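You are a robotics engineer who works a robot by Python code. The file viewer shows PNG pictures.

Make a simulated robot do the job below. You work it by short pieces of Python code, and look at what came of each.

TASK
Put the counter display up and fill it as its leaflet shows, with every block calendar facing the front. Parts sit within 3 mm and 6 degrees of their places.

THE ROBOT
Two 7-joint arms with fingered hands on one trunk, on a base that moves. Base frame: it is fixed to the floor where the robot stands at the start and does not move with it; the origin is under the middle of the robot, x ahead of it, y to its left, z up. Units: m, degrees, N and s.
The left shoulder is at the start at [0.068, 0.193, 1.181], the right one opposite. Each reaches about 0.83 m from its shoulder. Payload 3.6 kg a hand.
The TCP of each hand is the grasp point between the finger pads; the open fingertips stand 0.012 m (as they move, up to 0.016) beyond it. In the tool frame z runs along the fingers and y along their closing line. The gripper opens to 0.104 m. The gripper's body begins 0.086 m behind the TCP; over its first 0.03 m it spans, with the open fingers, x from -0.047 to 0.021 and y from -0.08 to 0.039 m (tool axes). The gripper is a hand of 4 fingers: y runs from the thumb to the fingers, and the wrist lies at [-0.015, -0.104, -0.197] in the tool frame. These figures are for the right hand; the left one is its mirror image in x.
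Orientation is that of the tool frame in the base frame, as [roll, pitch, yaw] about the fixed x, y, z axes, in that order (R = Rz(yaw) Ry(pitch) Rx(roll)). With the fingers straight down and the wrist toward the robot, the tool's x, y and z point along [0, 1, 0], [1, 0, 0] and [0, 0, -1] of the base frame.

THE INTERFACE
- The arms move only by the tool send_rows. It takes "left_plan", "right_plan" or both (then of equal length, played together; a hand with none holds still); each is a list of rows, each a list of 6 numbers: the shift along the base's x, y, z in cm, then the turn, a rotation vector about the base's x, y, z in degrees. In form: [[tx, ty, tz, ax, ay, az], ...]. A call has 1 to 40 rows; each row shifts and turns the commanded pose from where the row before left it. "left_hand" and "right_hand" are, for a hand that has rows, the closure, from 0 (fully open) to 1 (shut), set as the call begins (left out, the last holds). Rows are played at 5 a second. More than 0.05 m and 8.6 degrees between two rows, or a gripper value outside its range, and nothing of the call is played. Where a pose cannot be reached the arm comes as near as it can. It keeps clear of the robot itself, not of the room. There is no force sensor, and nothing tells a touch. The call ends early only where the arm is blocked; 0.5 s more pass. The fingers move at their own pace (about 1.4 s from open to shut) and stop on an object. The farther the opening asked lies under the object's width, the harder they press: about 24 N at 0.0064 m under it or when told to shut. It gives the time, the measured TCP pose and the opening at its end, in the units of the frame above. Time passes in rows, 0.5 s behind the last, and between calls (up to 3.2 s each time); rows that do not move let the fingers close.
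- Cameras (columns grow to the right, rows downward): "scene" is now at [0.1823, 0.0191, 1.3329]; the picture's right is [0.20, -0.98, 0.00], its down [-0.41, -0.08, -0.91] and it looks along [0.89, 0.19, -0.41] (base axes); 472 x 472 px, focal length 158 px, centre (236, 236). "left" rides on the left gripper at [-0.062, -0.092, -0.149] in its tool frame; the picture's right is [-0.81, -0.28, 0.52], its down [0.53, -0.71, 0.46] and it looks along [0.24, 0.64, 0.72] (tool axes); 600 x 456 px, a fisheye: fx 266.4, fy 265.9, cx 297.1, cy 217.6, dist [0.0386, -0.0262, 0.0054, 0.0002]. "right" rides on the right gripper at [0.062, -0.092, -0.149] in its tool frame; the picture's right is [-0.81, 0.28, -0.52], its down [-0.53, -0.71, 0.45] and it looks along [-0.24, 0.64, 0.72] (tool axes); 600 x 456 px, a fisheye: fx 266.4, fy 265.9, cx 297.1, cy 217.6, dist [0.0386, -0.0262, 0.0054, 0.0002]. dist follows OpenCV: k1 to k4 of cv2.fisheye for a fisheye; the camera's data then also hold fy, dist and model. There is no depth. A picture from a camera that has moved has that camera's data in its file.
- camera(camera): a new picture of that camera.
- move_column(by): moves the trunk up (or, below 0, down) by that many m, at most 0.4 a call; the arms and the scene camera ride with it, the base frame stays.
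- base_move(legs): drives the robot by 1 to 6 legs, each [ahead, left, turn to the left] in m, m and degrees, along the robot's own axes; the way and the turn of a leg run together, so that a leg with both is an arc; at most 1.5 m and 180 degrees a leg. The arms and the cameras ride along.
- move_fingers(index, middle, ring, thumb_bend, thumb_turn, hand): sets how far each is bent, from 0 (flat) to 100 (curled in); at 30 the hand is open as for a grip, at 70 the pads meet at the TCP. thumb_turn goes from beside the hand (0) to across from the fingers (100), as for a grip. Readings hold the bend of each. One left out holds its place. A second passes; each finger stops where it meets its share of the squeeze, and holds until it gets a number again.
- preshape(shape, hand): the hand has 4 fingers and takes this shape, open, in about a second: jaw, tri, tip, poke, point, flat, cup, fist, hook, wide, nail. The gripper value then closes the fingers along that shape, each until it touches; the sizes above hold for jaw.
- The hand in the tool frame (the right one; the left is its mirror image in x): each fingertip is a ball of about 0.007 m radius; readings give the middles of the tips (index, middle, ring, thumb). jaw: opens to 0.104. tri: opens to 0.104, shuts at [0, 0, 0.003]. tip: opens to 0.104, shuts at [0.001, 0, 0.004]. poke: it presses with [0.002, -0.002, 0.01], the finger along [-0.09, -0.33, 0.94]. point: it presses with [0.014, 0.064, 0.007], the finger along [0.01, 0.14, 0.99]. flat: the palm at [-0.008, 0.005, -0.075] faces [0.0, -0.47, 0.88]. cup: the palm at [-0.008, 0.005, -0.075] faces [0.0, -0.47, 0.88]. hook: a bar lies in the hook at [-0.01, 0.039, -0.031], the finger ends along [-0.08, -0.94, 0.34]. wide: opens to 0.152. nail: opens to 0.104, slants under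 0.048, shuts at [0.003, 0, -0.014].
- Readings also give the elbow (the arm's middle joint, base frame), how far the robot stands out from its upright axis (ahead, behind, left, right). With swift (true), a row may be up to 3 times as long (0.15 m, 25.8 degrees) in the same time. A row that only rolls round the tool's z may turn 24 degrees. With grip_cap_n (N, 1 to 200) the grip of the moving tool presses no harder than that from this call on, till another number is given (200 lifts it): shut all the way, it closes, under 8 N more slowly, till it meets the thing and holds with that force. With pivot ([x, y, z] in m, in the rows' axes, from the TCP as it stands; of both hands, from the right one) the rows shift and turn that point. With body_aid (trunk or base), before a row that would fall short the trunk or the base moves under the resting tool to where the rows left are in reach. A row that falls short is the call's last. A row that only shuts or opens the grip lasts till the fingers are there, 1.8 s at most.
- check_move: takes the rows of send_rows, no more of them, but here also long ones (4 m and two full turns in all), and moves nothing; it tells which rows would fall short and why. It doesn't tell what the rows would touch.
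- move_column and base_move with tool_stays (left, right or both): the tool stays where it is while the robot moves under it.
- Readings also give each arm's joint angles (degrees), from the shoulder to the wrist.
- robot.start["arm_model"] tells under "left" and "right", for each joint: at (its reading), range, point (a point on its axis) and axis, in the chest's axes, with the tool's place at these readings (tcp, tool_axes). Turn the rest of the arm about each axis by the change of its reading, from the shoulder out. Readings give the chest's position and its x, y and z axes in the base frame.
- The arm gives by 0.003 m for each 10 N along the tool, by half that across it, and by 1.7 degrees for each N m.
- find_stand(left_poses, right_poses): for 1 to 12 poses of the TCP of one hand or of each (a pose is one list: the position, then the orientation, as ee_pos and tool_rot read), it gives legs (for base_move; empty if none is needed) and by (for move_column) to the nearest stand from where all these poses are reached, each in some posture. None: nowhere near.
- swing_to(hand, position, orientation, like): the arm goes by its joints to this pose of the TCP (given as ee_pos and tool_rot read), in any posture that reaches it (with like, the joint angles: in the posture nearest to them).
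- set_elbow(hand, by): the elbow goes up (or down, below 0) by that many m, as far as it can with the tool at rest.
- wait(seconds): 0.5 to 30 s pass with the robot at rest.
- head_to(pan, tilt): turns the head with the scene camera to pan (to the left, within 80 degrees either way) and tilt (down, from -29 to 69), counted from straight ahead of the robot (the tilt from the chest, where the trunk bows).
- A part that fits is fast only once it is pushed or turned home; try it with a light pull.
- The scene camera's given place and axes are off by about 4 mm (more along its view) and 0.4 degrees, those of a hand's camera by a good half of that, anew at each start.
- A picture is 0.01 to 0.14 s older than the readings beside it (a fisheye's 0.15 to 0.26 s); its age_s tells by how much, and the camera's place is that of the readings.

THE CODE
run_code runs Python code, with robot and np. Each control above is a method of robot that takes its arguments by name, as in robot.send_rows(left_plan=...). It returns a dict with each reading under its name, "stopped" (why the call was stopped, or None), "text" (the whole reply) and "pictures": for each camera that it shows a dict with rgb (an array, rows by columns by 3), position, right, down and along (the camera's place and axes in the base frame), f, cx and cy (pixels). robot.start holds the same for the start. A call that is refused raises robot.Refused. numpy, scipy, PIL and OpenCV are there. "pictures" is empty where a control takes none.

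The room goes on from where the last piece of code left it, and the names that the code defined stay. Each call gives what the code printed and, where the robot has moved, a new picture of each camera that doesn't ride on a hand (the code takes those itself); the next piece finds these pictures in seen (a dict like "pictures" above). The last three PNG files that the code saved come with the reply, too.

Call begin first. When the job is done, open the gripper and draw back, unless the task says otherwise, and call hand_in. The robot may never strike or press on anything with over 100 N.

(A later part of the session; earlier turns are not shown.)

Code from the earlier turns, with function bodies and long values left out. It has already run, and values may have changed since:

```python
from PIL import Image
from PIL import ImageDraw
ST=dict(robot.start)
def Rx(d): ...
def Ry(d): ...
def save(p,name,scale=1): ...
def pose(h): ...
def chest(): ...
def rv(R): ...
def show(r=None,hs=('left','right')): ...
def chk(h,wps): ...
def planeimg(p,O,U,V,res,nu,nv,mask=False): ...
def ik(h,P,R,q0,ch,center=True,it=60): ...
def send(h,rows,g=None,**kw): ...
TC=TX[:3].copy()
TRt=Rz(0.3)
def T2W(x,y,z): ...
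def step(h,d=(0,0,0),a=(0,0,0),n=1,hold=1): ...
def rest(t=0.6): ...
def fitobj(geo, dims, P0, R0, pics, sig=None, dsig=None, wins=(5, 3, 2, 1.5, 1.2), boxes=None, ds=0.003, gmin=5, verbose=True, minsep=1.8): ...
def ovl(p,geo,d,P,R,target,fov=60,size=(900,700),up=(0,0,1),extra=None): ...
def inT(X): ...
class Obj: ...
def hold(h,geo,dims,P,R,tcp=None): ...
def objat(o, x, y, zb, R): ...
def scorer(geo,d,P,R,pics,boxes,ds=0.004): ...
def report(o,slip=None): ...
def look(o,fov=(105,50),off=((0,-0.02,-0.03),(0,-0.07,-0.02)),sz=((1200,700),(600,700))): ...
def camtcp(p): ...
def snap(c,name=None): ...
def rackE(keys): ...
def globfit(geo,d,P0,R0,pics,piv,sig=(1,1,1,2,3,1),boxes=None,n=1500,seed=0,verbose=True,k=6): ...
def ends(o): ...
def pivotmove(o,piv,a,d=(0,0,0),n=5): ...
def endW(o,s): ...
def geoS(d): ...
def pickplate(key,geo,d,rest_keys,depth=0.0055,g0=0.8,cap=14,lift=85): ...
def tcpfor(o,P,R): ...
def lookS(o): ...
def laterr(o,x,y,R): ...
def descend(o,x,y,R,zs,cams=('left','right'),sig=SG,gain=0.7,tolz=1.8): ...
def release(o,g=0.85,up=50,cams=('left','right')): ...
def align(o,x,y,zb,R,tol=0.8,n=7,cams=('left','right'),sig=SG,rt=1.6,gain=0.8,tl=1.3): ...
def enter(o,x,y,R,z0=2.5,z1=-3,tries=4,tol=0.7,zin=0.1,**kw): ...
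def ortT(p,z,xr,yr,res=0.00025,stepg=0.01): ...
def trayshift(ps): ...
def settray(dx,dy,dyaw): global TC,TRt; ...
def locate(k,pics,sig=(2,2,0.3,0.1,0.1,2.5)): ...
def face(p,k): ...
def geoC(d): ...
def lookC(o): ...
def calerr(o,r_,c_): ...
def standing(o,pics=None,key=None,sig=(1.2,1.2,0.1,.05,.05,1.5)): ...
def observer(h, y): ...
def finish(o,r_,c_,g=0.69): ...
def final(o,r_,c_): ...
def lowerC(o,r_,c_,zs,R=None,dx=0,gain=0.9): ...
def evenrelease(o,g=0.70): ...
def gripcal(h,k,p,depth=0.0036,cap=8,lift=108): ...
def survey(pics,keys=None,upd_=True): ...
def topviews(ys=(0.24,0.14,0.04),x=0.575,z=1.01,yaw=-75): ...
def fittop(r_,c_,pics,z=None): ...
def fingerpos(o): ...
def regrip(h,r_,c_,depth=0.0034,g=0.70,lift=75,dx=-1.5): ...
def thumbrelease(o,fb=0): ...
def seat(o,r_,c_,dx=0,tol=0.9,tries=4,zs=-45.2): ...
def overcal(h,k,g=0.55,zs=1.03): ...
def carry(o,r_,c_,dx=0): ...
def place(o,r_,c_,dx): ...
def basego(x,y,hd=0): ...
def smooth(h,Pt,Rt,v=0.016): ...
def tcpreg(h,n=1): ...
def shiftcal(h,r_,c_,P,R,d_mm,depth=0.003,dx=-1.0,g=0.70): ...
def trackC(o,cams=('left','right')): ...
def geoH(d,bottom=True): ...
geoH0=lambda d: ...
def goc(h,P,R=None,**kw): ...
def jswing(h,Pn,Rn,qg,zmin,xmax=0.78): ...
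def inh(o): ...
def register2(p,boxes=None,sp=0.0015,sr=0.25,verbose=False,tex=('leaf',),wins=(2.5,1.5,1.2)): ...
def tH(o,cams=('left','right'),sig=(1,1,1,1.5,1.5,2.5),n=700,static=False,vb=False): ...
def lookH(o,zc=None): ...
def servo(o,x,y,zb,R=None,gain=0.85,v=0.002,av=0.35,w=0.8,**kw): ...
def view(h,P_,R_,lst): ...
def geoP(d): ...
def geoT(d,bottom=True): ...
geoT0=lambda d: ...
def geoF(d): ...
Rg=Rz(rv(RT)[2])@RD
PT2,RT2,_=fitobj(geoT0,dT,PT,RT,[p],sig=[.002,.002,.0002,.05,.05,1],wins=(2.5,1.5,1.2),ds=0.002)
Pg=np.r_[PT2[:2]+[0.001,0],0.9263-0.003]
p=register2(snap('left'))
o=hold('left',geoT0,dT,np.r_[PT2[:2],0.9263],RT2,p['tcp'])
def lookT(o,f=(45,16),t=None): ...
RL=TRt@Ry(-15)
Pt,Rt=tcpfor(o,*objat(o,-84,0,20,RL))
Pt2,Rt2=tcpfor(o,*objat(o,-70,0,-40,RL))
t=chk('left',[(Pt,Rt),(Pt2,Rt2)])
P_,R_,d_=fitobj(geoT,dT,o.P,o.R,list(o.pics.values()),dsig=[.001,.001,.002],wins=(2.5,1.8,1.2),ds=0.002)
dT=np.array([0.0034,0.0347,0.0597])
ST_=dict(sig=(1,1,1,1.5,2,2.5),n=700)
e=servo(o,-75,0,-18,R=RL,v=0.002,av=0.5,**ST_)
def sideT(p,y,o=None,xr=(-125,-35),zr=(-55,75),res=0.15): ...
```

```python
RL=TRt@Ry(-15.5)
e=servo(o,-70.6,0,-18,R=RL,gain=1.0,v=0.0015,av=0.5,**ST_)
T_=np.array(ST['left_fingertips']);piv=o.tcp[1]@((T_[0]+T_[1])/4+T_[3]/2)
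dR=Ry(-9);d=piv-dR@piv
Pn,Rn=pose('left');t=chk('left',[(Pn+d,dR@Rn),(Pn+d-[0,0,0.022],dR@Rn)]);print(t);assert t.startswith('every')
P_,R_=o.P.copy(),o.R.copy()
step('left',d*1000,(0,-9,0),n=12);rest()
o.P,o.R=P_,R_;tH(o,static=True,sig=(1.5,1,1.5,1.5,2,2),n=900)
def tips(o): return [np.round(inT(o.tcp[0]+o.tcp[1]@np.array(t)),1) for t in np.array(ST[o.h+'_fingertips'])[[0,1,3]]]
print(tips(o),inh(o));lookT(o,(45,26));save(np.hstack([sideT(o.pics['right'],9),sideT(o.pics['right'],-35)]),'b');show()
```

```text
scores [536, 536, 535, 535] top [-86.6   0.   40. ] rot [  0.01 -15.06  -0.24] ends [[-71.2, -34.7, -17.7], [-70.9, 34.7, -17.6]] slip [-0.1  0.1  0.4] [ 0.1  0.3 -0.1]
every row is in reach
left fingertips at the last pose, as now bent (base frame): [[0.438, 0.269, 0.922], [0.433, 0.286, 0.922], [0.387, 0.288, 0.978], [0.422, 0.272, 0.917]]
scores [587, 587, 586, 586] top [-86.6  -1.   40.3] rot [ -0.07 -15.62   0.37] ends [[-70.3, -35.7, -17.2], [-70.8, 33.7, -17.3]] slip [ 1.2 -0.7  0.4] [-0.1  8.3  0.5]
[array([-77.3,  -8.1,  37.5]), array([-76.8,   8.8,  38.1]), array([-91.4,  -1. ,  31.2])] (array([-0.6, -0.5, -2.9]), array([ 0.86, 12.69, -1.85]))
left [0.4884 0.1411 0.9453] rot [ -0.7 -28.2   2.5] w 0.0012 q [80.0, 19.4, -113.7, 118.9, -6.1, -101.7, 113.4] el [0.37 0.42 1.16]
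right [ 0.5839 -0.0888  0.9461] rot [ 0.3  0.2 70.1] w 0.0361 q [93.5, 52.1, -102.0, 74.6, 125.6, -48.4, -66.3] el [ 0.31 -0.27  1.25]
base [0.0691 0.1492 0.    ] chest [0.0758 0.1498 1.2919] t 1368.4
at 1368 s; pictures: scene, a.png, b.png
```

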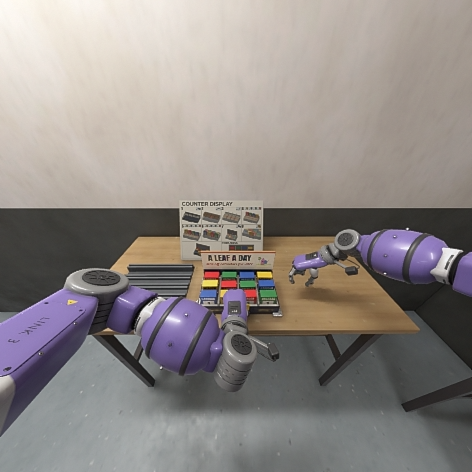

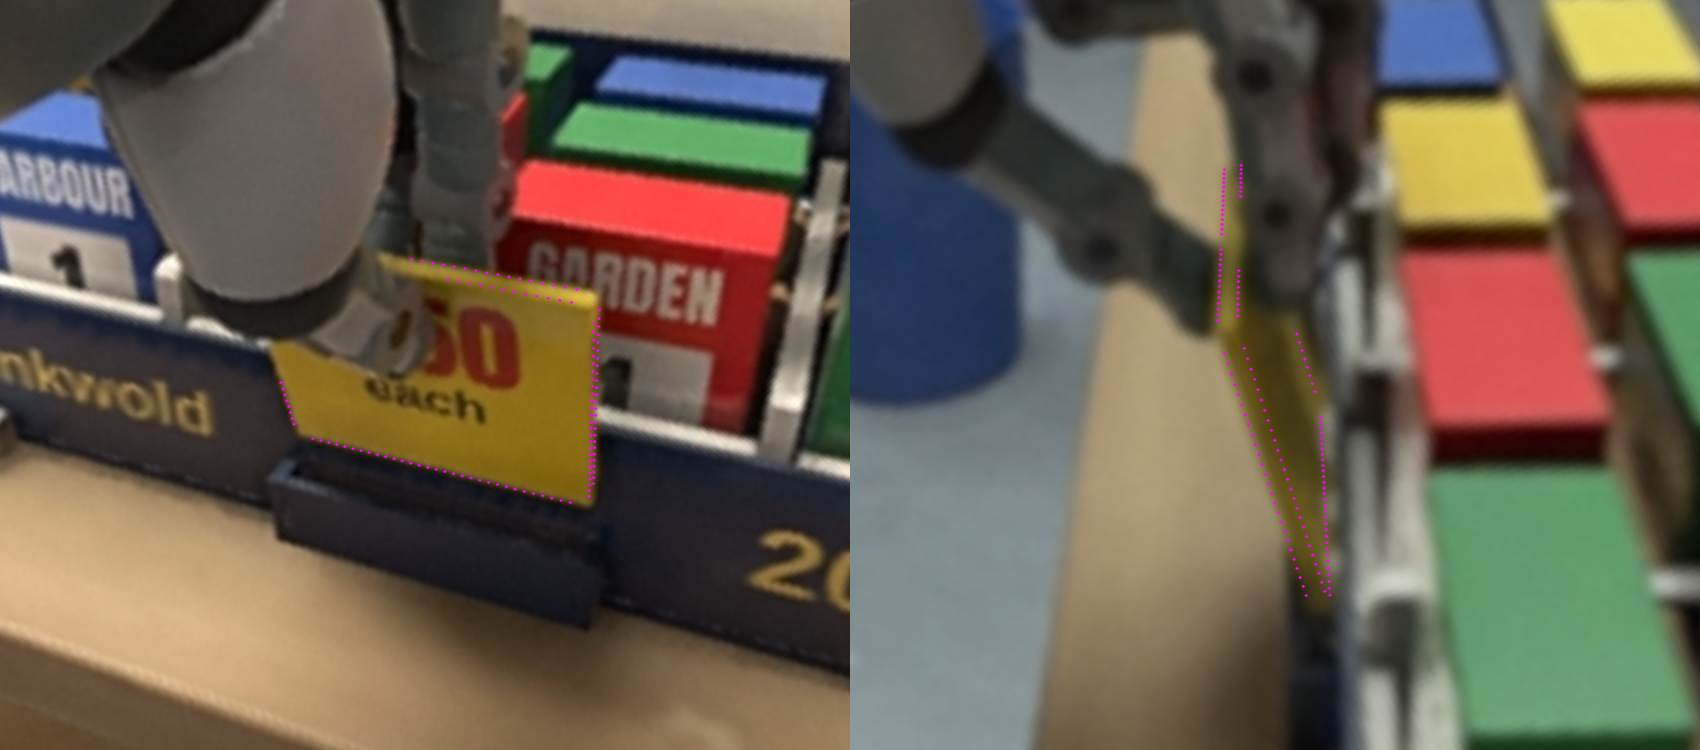

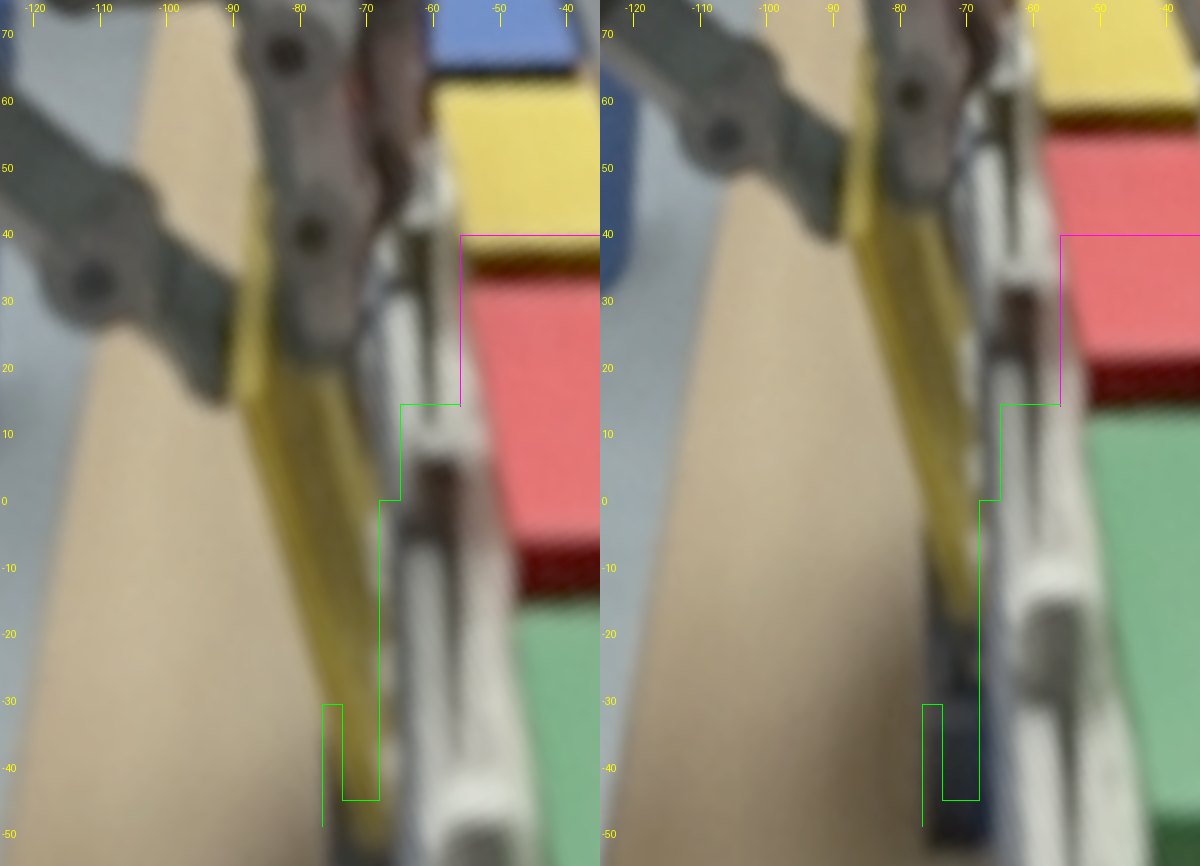

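```python
def botT(o): return np.array(ends(o))
def trans(o,d,a=(0,0,0),n=None):
    step('left',d,a,n or max(2,int(np.ceil(np.linalg.norm(d)/1.2))));rest();tH(o,sig=(1,1,1,1.5,2,1.5),n=600);print('    ',tips(o));return botT(o)
e=botT(o);e=trans(o,(0,-0.3-e[:,1].mean(),-27-e[:,2].mean()))
if abs(e[:,1].mean()+0.2)>0.6: e=trans(o,(0,-0.2-e[:,1].mean(),0))
if abs(e[:,1].mean()+0.2)<0.9 and e[:,0].min()>-71.6 and abs(e[0,2]-e[1,2])<2:
    e=trans(o,(0.3,0,-34.5-e[:,2].mean()))
lookT(o,(40,24));save(np.hstack([sideT(o.pics['right'],9),sideT(o.pics['right'],-35)]),'b')
```

```text
scores [582, 582, 582, 582] top [-85.8   0.5  30.2] rot [  0.07 -14.73   0.36] ends [[-70.4, -34.1, -27.6], [-70.8, 35.3, -27.5]] slip [ 0.5  0.2 -0.2] [0.1 0.8 0. ]
     [array([-77. ,  -6.9,  27.6]), array([-76.5,  10.1,  28.2]), array([-91.1,   0.2,  21.3])]
scores [577, 577, 577, 575] top [-85.9  -0.5  30.1] rot [  0.27 -14.88   0.25] ends [[-70.4, -34.9, -27.7], [-70.8, 34.5, -27.4]] slip [-0.3 -0.1  0. ] [ 0.2 -0.1 -0.1]
     [array([-76.8,  -7.8,  27.6]), array([-76.1,   8.1,  27.2]), array([-90.9,  -0.7,  21.2])]
scores [547, 547, 547, 382] top [-86.6   1.9  26.3] rot [ -2.85 -15.56   0.52] ends [[-70.5, -35.6, -29.4], [-70.7, 33.7, -32.8]] slip [0.5 0.9 1. ] [-3.2 -0.6 -0.2]
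     [array([-77.9,  -7.9,  22. ]), array([-77.3,   9.7,  22.4]), array([-91.7,   1.2,  18.4])]
at 1375 s; pictures: scene, a.png, b.png
```

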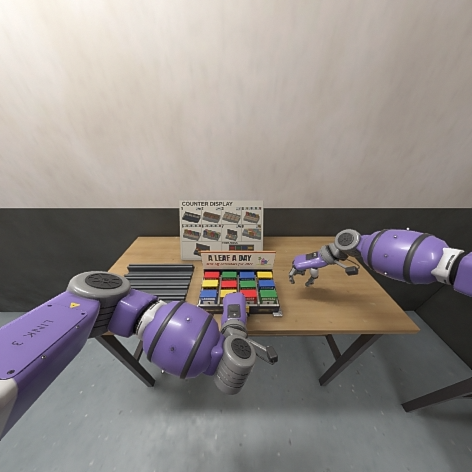

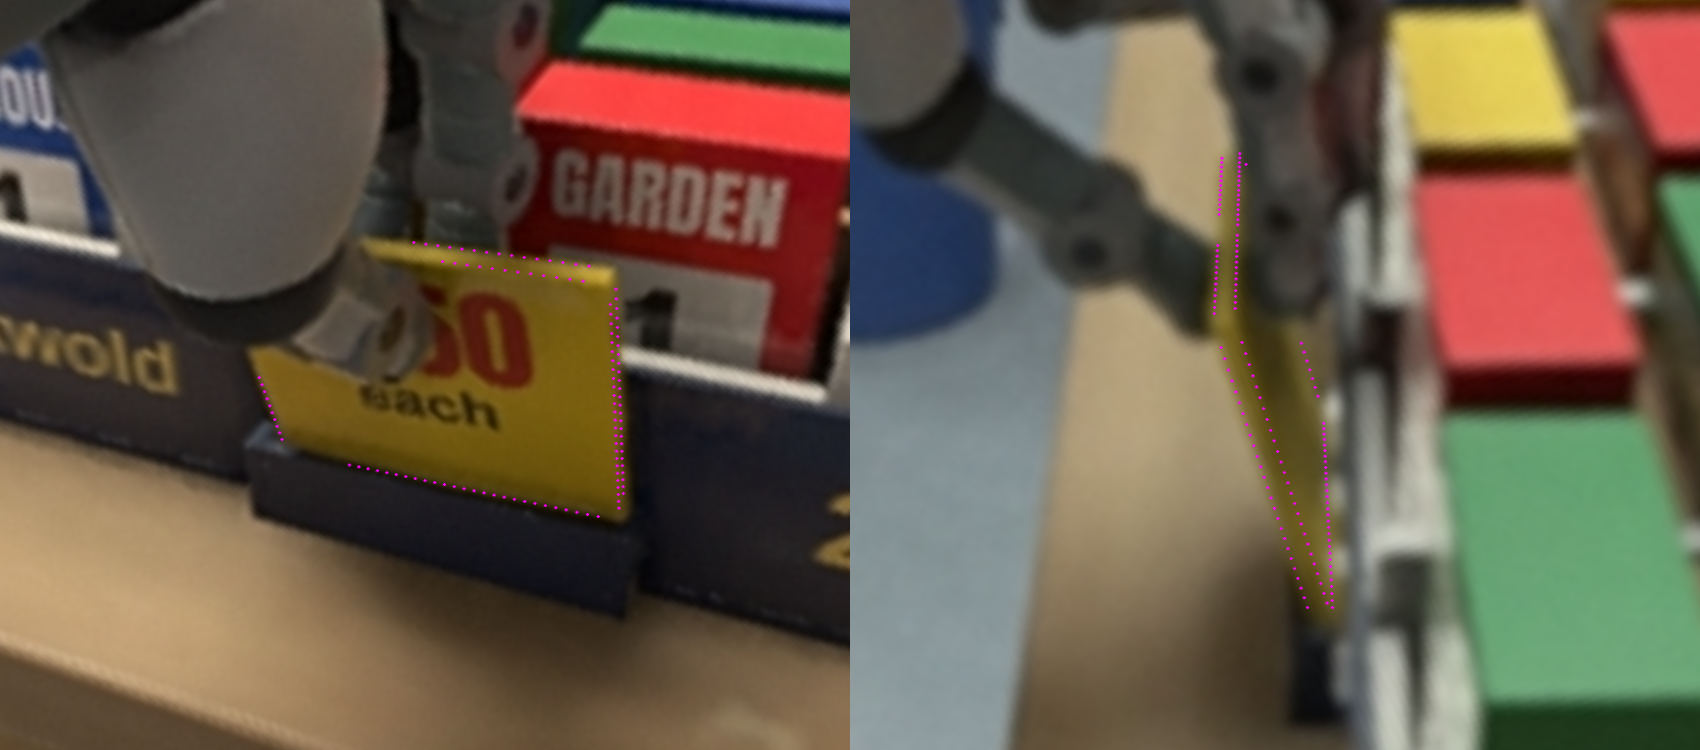

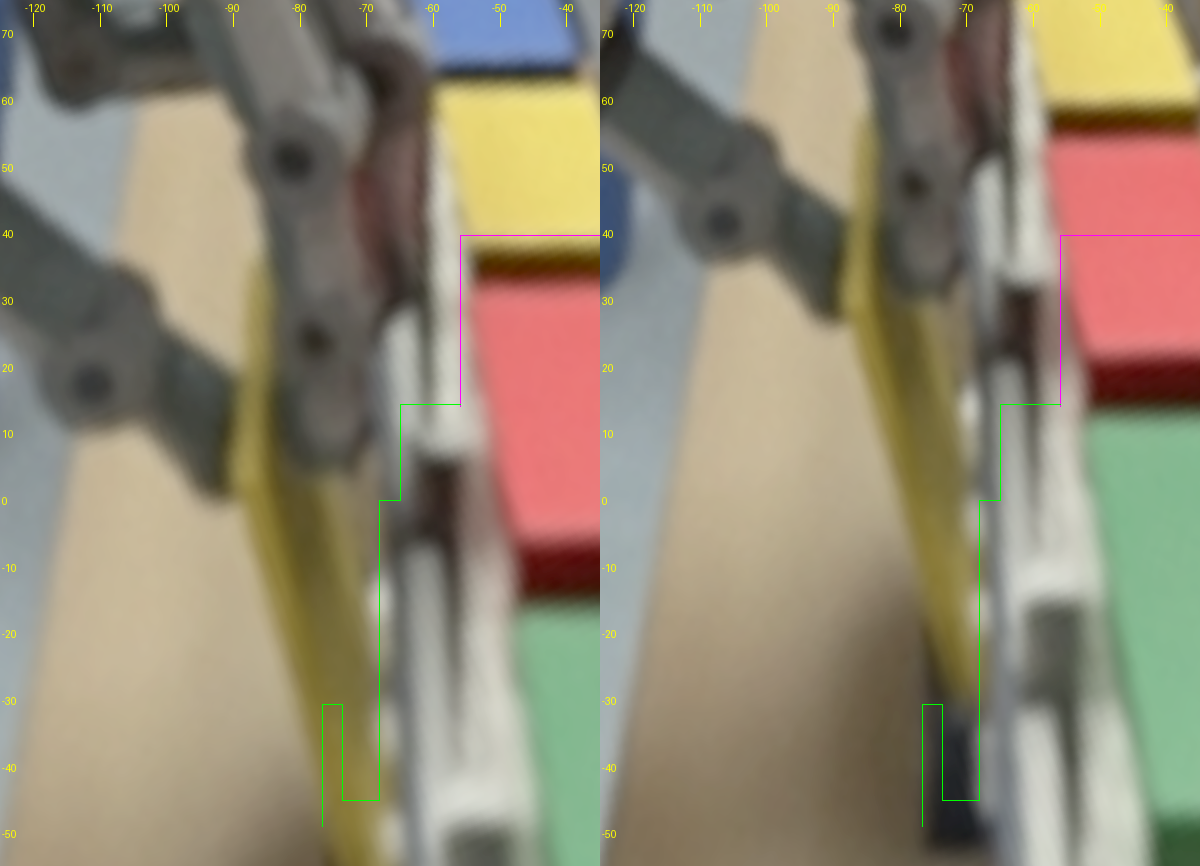

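```python
e=trans(o,(0,0,5.5))
a=rv(o.R@RL.T);print(a)
B=(e[0]+e[1])/2
# level about x round the bottom centre, then shift left
Bw=o.P+o.R@[0,0,-dT[2]];dRx=Rx(-a[0]);d=(Bw+dRx@(o.tcp[0]-Bw)-o.tcp[0])*1000+[0,1.0-B[1],-27.5-B[2]]
e=trans(o,d,(-a[0],0,0),n=5)
lookT(o,(32,20),T2W(-0.072,0,0.89))
```

```text
scores [560, 560, 559, 558] top [-86.6  -0.1  28.8] rot [ -1.43 -15.26   0.82] ends [[-70.5, -36.2, -27.9], [-71.2, 33.2, -29.7]] slip [-0.2 -0.6 -0.9] [1.4 0.2 0.6]
     [array([-77.7,  -9.4,  25.3]), array([-77.3,   8.8,  27.2]), array([-92. ,  -1.4,  19.9])]
[-1.5225  0.2336  0.6179]
scores [559, 559, 559, 558] top [-86.    0.9  29.8] rot [ -1.76 -14.89   0.61] ends [[-70.4, -35.5, -26.8], [-70.9, 33.9, -29.0]] slip [-0.3 -0.2  0.2] [-1.8  0.3 -0.1]
     [array([-76.8,  -8.1,  25.8]), array([-77.1,  10.6,  27.8]), array([-90.6,  -0.5,  20.3])]
at 1379 s; pictures: scene, a.png
```

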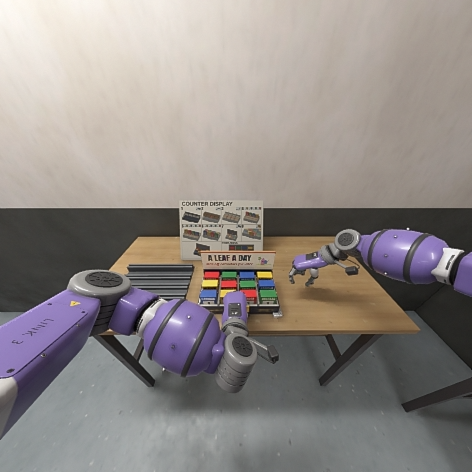

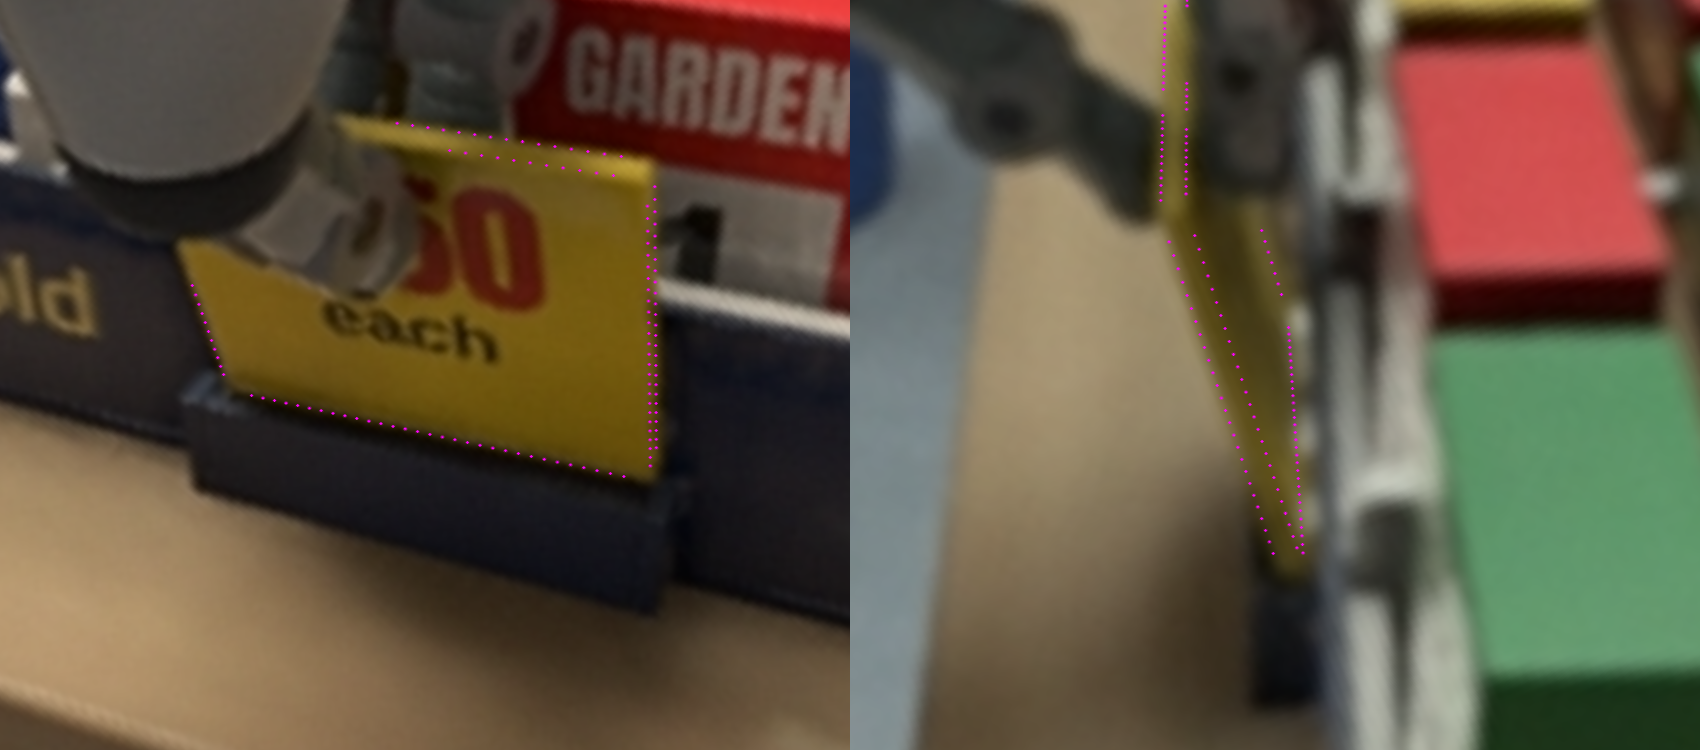

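```python
for i in range(4):
    B=(e[0]+e[1])/2;roll=rv(o.R@RL.T)[0]
    if abs(B[1]-0.7)<0.5: break
    e=trans(o,(0,np.clip((0.7-B[1])*1.0,-2,2),(-26.5-B[2])),(np.clip(-roll*0.5,-1,1),0,0),n=4)
lookT(o,(32,20),T2W(-0.072,0,0.89))
```

```text
scores [577, 577, 577, 577] top [-86.7   2.2  31.1] rot [ -0.72 -15.64   0.47] ends [[-70.4, -33.2, -26.0], [-70.8, 36.2, -26.9]] slip [-0.1  0.1 -0. ] [ 0.6 -0.8  0. ]
     [array([-77.4,  -6.9,  27.1]), array([-77.7,  11.8,  29.2]), array([-91.2,   0.8,  21.7])]
scores [569, 569, 569, 569] top [-85.9   1.4  31.1] rot [  0.04 -14.84   0.22] ends [[-70.5, -33.2, -26.7], [-70.7, 36.2, -26.6]] slip [ 0.2  0.2 -0.1] [ 0.3  0.7 -0.1]
     [array([-76.8,  -7.7,  27.1]), array([-77.1,  10.9,  29.4]), array([-90.6,  -0. ,  21.7])]
scores [561, 558, 557, 557] top [-86.1   0.8  31.1] rot [  0.39 -15.09   0.11] ends [[-70.5, -33.5, -26.8], [-70.7, 35.9, -26.3]] slip [-0.   0.2 -0. ] [ 0.4 -0.3 -0. ]
     [array([-77. ,  -8.6,  27.2]), array([-77.3,  10.1,  29.5]), array([-90.8,  -0.9,  21.8])]
at 1384 s; pictures: scene, a.png
```

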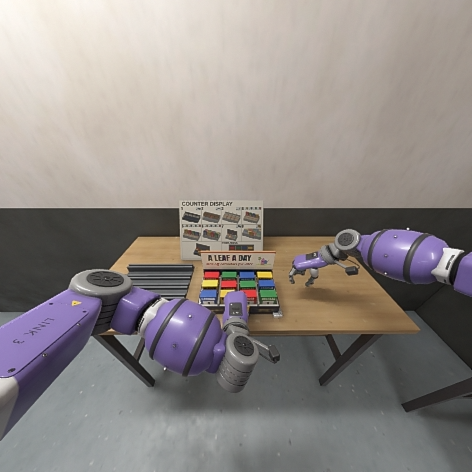

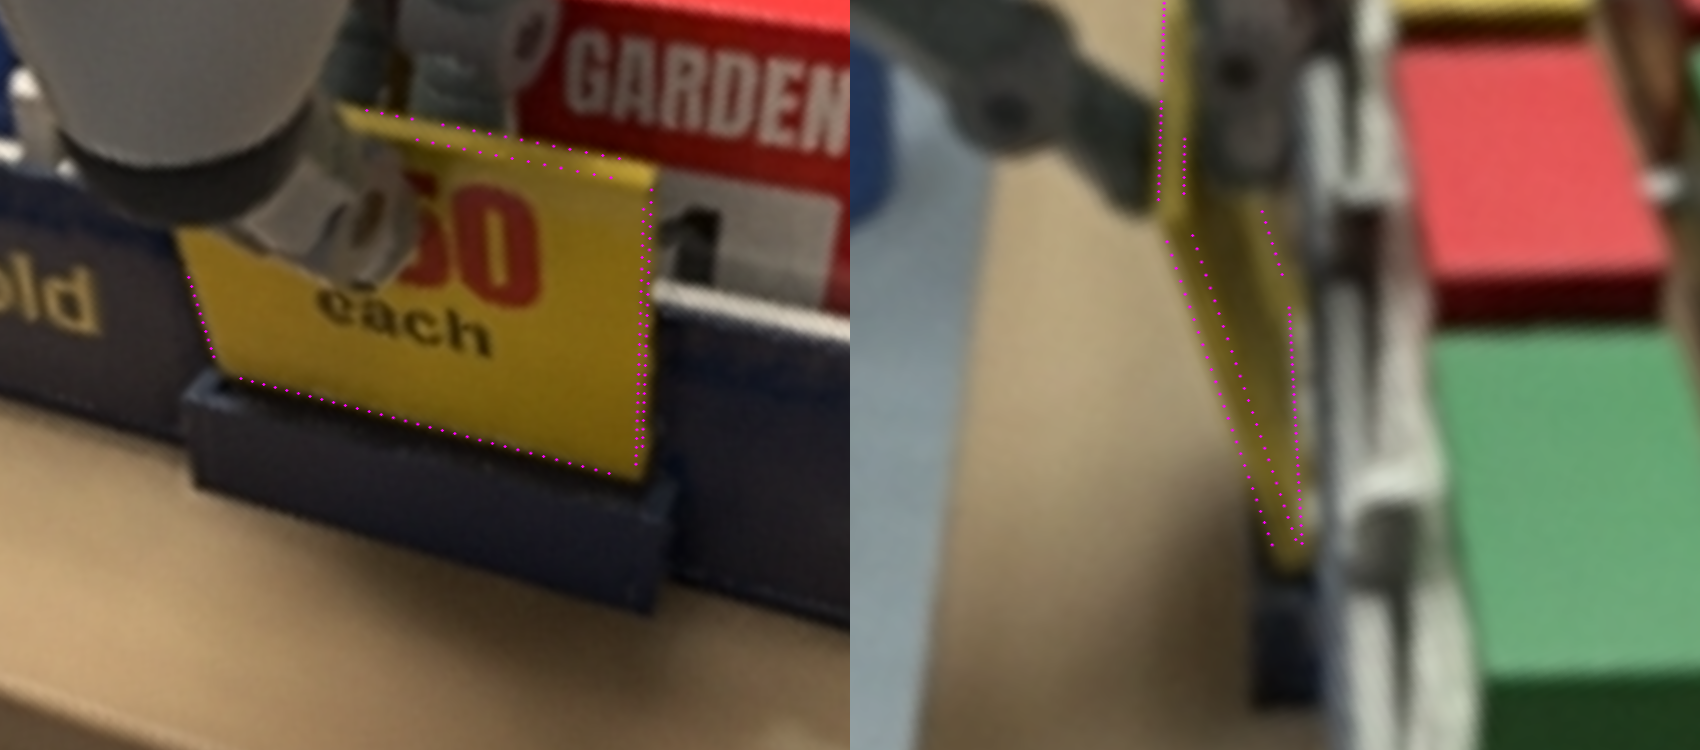

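```python
e=trans(o,(0.5,-0.3,-7.5),n=8)
lookT(o,(32,20),T2W(-0.072,0,0.89))
```

```text
scores [552, 552, 551, 483] top [-84.7   0.1  24.7] rot [  0.43 -13.74   0.5 ] ends [[-70.2, -34.1, -33.5], [-70.9, 35.3, -33.0]] slip [ 0.6 -0.7  0.2] [-0.   1.3  0.4]
     [array([-76.2,  -8.6,  20.6]), array([-75.5,   8.6,  22.1]), array([-89.5,  -0.7,  16. ])]
at 1387 s; pictures: scene, a.png
```

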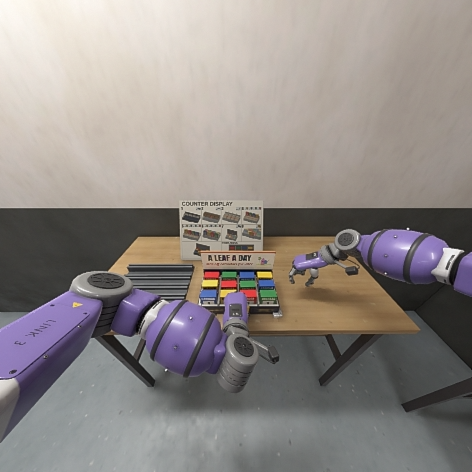

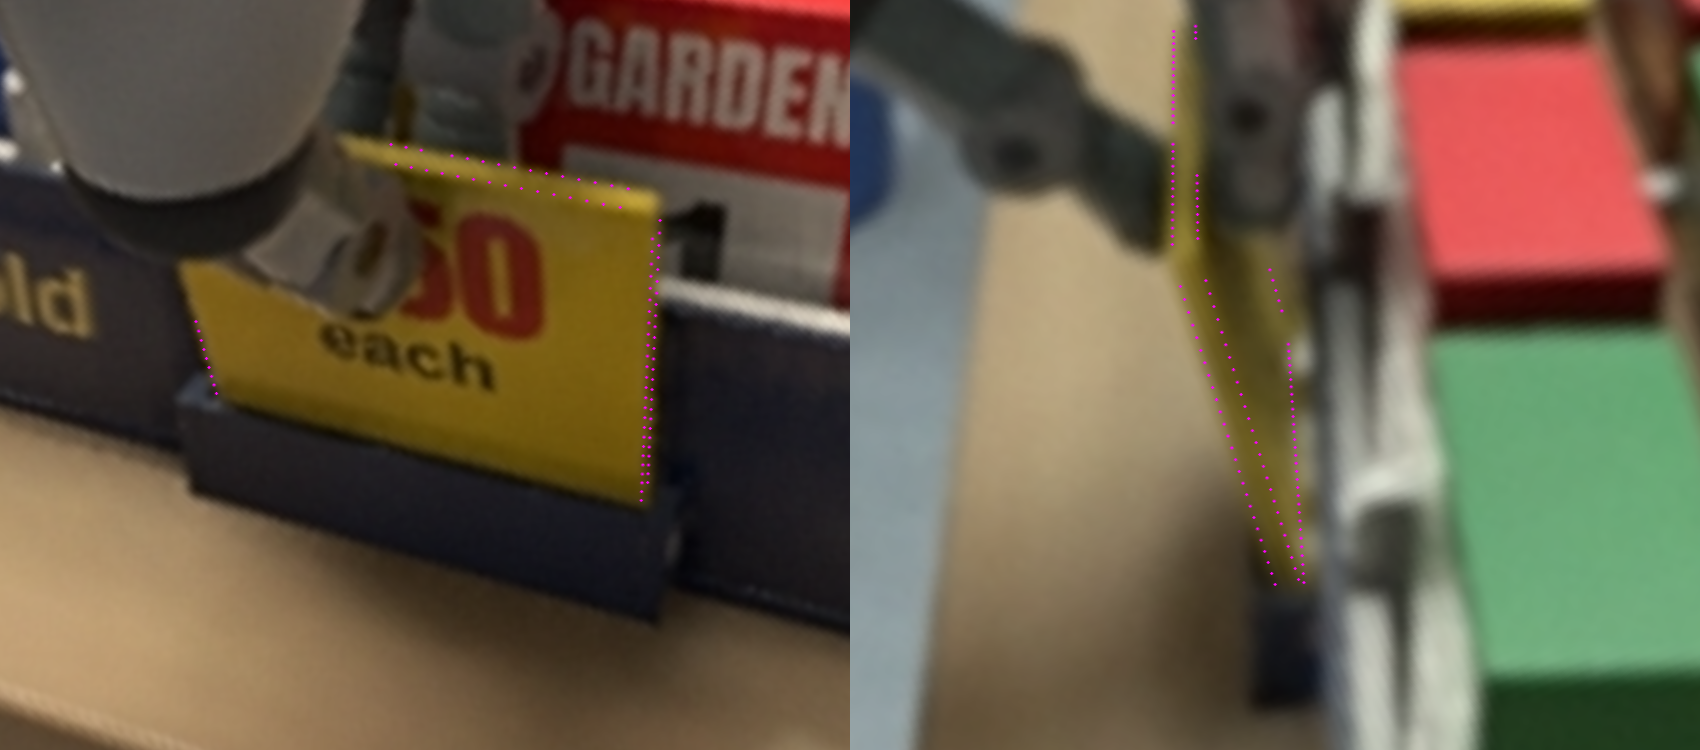

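```python
for i in range(3):
    z0=e[:,2].mean();e=trans(o,(0.5,0,-2.5),n=4)
    if z0-e[:,2].mean()<1.2 or tips(o)[1][0]>-73.8: print('stop');break
lookT(o,(32,20),T2W(-0.072,0,0.9));save(np.hstack([sideT(o.pics['right'],9),sideT(o.pics['right'],-35)]),'b');print(inh(o))
```

```text
scores [542, 542, 541, 541] top [-84.8   0.6  22.3] rot [  0.49 -13.63   0.15] ends [[-70.6, -33.6, -36.0], [-70.9, 35.8, -35.4]] slip [0.4 0.3 0.1] [ 0.1  0.1 -0.4]
     [array([-76.7,  -8.4,  18.2]), array([-76. ,   8.8,  19.7]), array([-90. ,  -0.5,  13.6])]
scores [525, 525, 525, 454] top [-84.2   0.5  22.1] rot [  0.75 -13.08   0.33] ends [[-70.5, -33.4, -36.4], [-71.0, 36.0, -35.6]] slip [ 0.4 -0.2  0.6] [0.3 0.6 0.2]
     [array([-75.4,  -7.9,  19.5]), array([-75.8,   8.9,  18.8]), array([-89.2,   0.5,  13.4])]
stop
(array([-0.5,  1.4, -2.8]), array([-0.59, 15.06, -1.04]))
at 1390 s; pictures: scene, a.png, b.png
```

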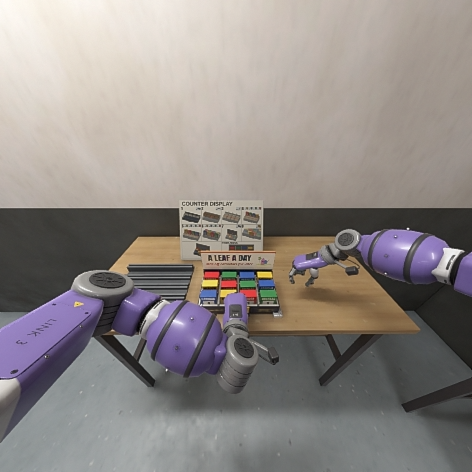

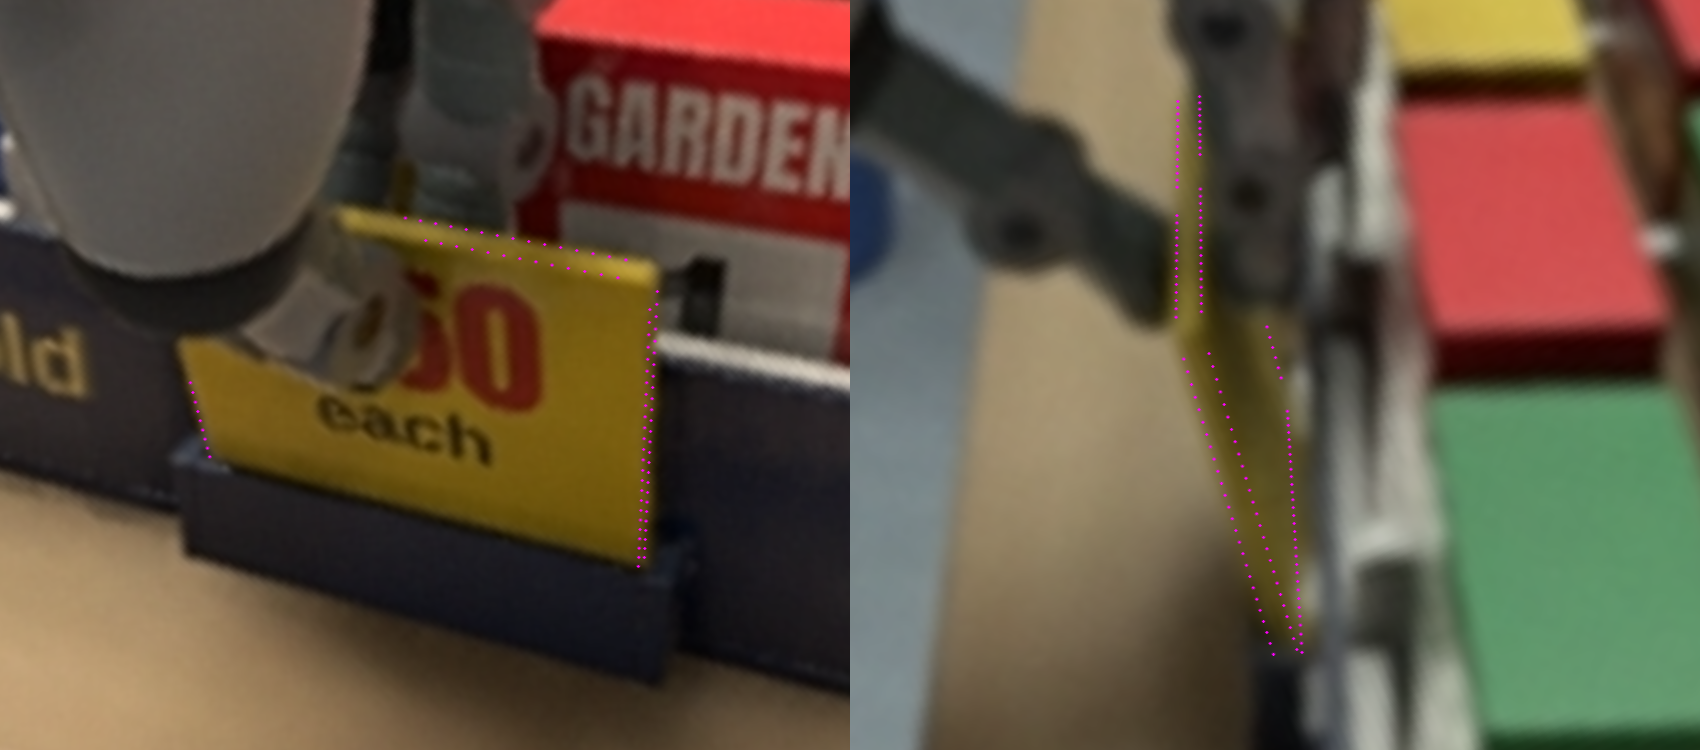

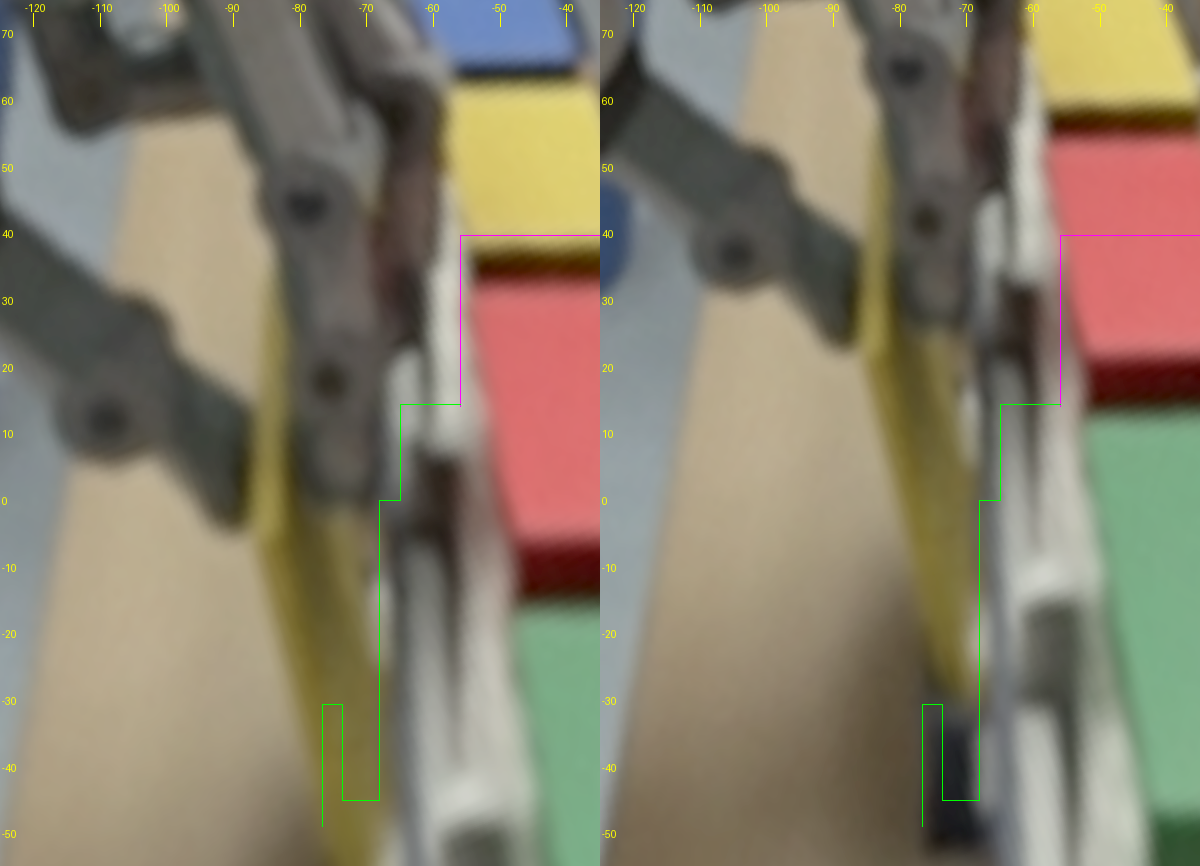

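```python
step('left',(0.3,0,1.3),n=2);rest()
send('left',[[0]*6]*2,g=0.905);rest();print(ST['left_gripper_width'])
tH(o,static=True,sig=(1.5,1,2.5,1.5,2.5,1.5),n=1000);print(tips(o))
lookT(o,(32,20),T2W(-0.072,0,0.9))
```

```text
0.0091
scores [534, 534, 532, 507] top [-79.9   0.6  20.6] rot [ 0.44 -8.91  0.19] ends [[-70.6, -33.6, -38.7], [-70.8, 35.8, -38.1]] slip [ 3.   0.3 -1.5] [-0.3  4.2 -0.1]
[array([-71.1,  -9.6,  20.3]), array([-70.5,   9. ,  21.5]), array([-91.4,   1. ,  10.6])]
at 1393 s; pictures: scene, a.png
```

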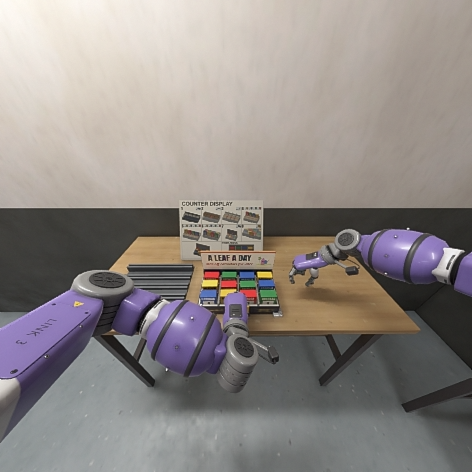

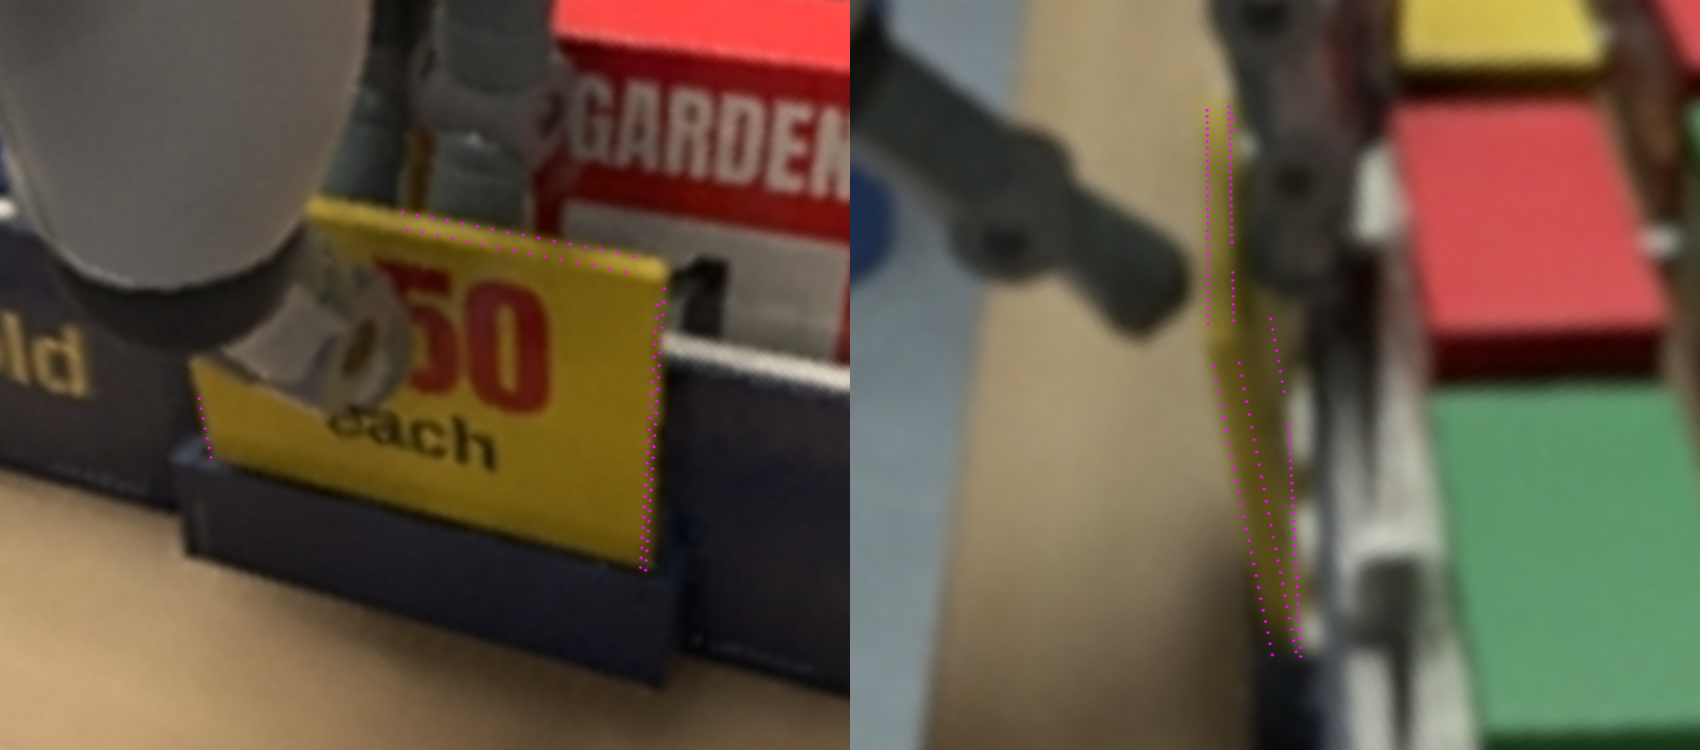

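```python
step('left',(-1,0,5),n=3,hold=0);step('left',(-2.5,0,8),n=3,hold=0);step('left',(-8,0,17),n=4);rest()
tH(o,static=True,sig=(1.5,1,2.5,1.5,2.5,1.5),n=1000);print(tips(o))
survey(list(o.pics.values()),[(2,1),(2,2)])
lookT(o,(40,24),T2W(-0.072,0,0.91))
```

```text
scores [501, 500, 484, 478] top [-74.4  -0.9  17. ] rot [ 0.29 -2.84 -0.2 ] ends [[-71.6, -35.3, -42.8], [-71.3, 34.1, -42.4]] slip [ 16.5  -0.4 -32.6] [-0.1  6.1 -0.4]
[array([-80.5,  -8.8,  50. ]), array([-81.5,   7.9,  50.5]), array([-102.5,   -0.1,   39.7])]
  cell 2 1 score 0.58 [0.8 1.4 0.6] 1.2
  cell 2 2 score 0.58 [0.1 1.  0.4] 1.1
at 1397 s; pictures: scene, a.png
```

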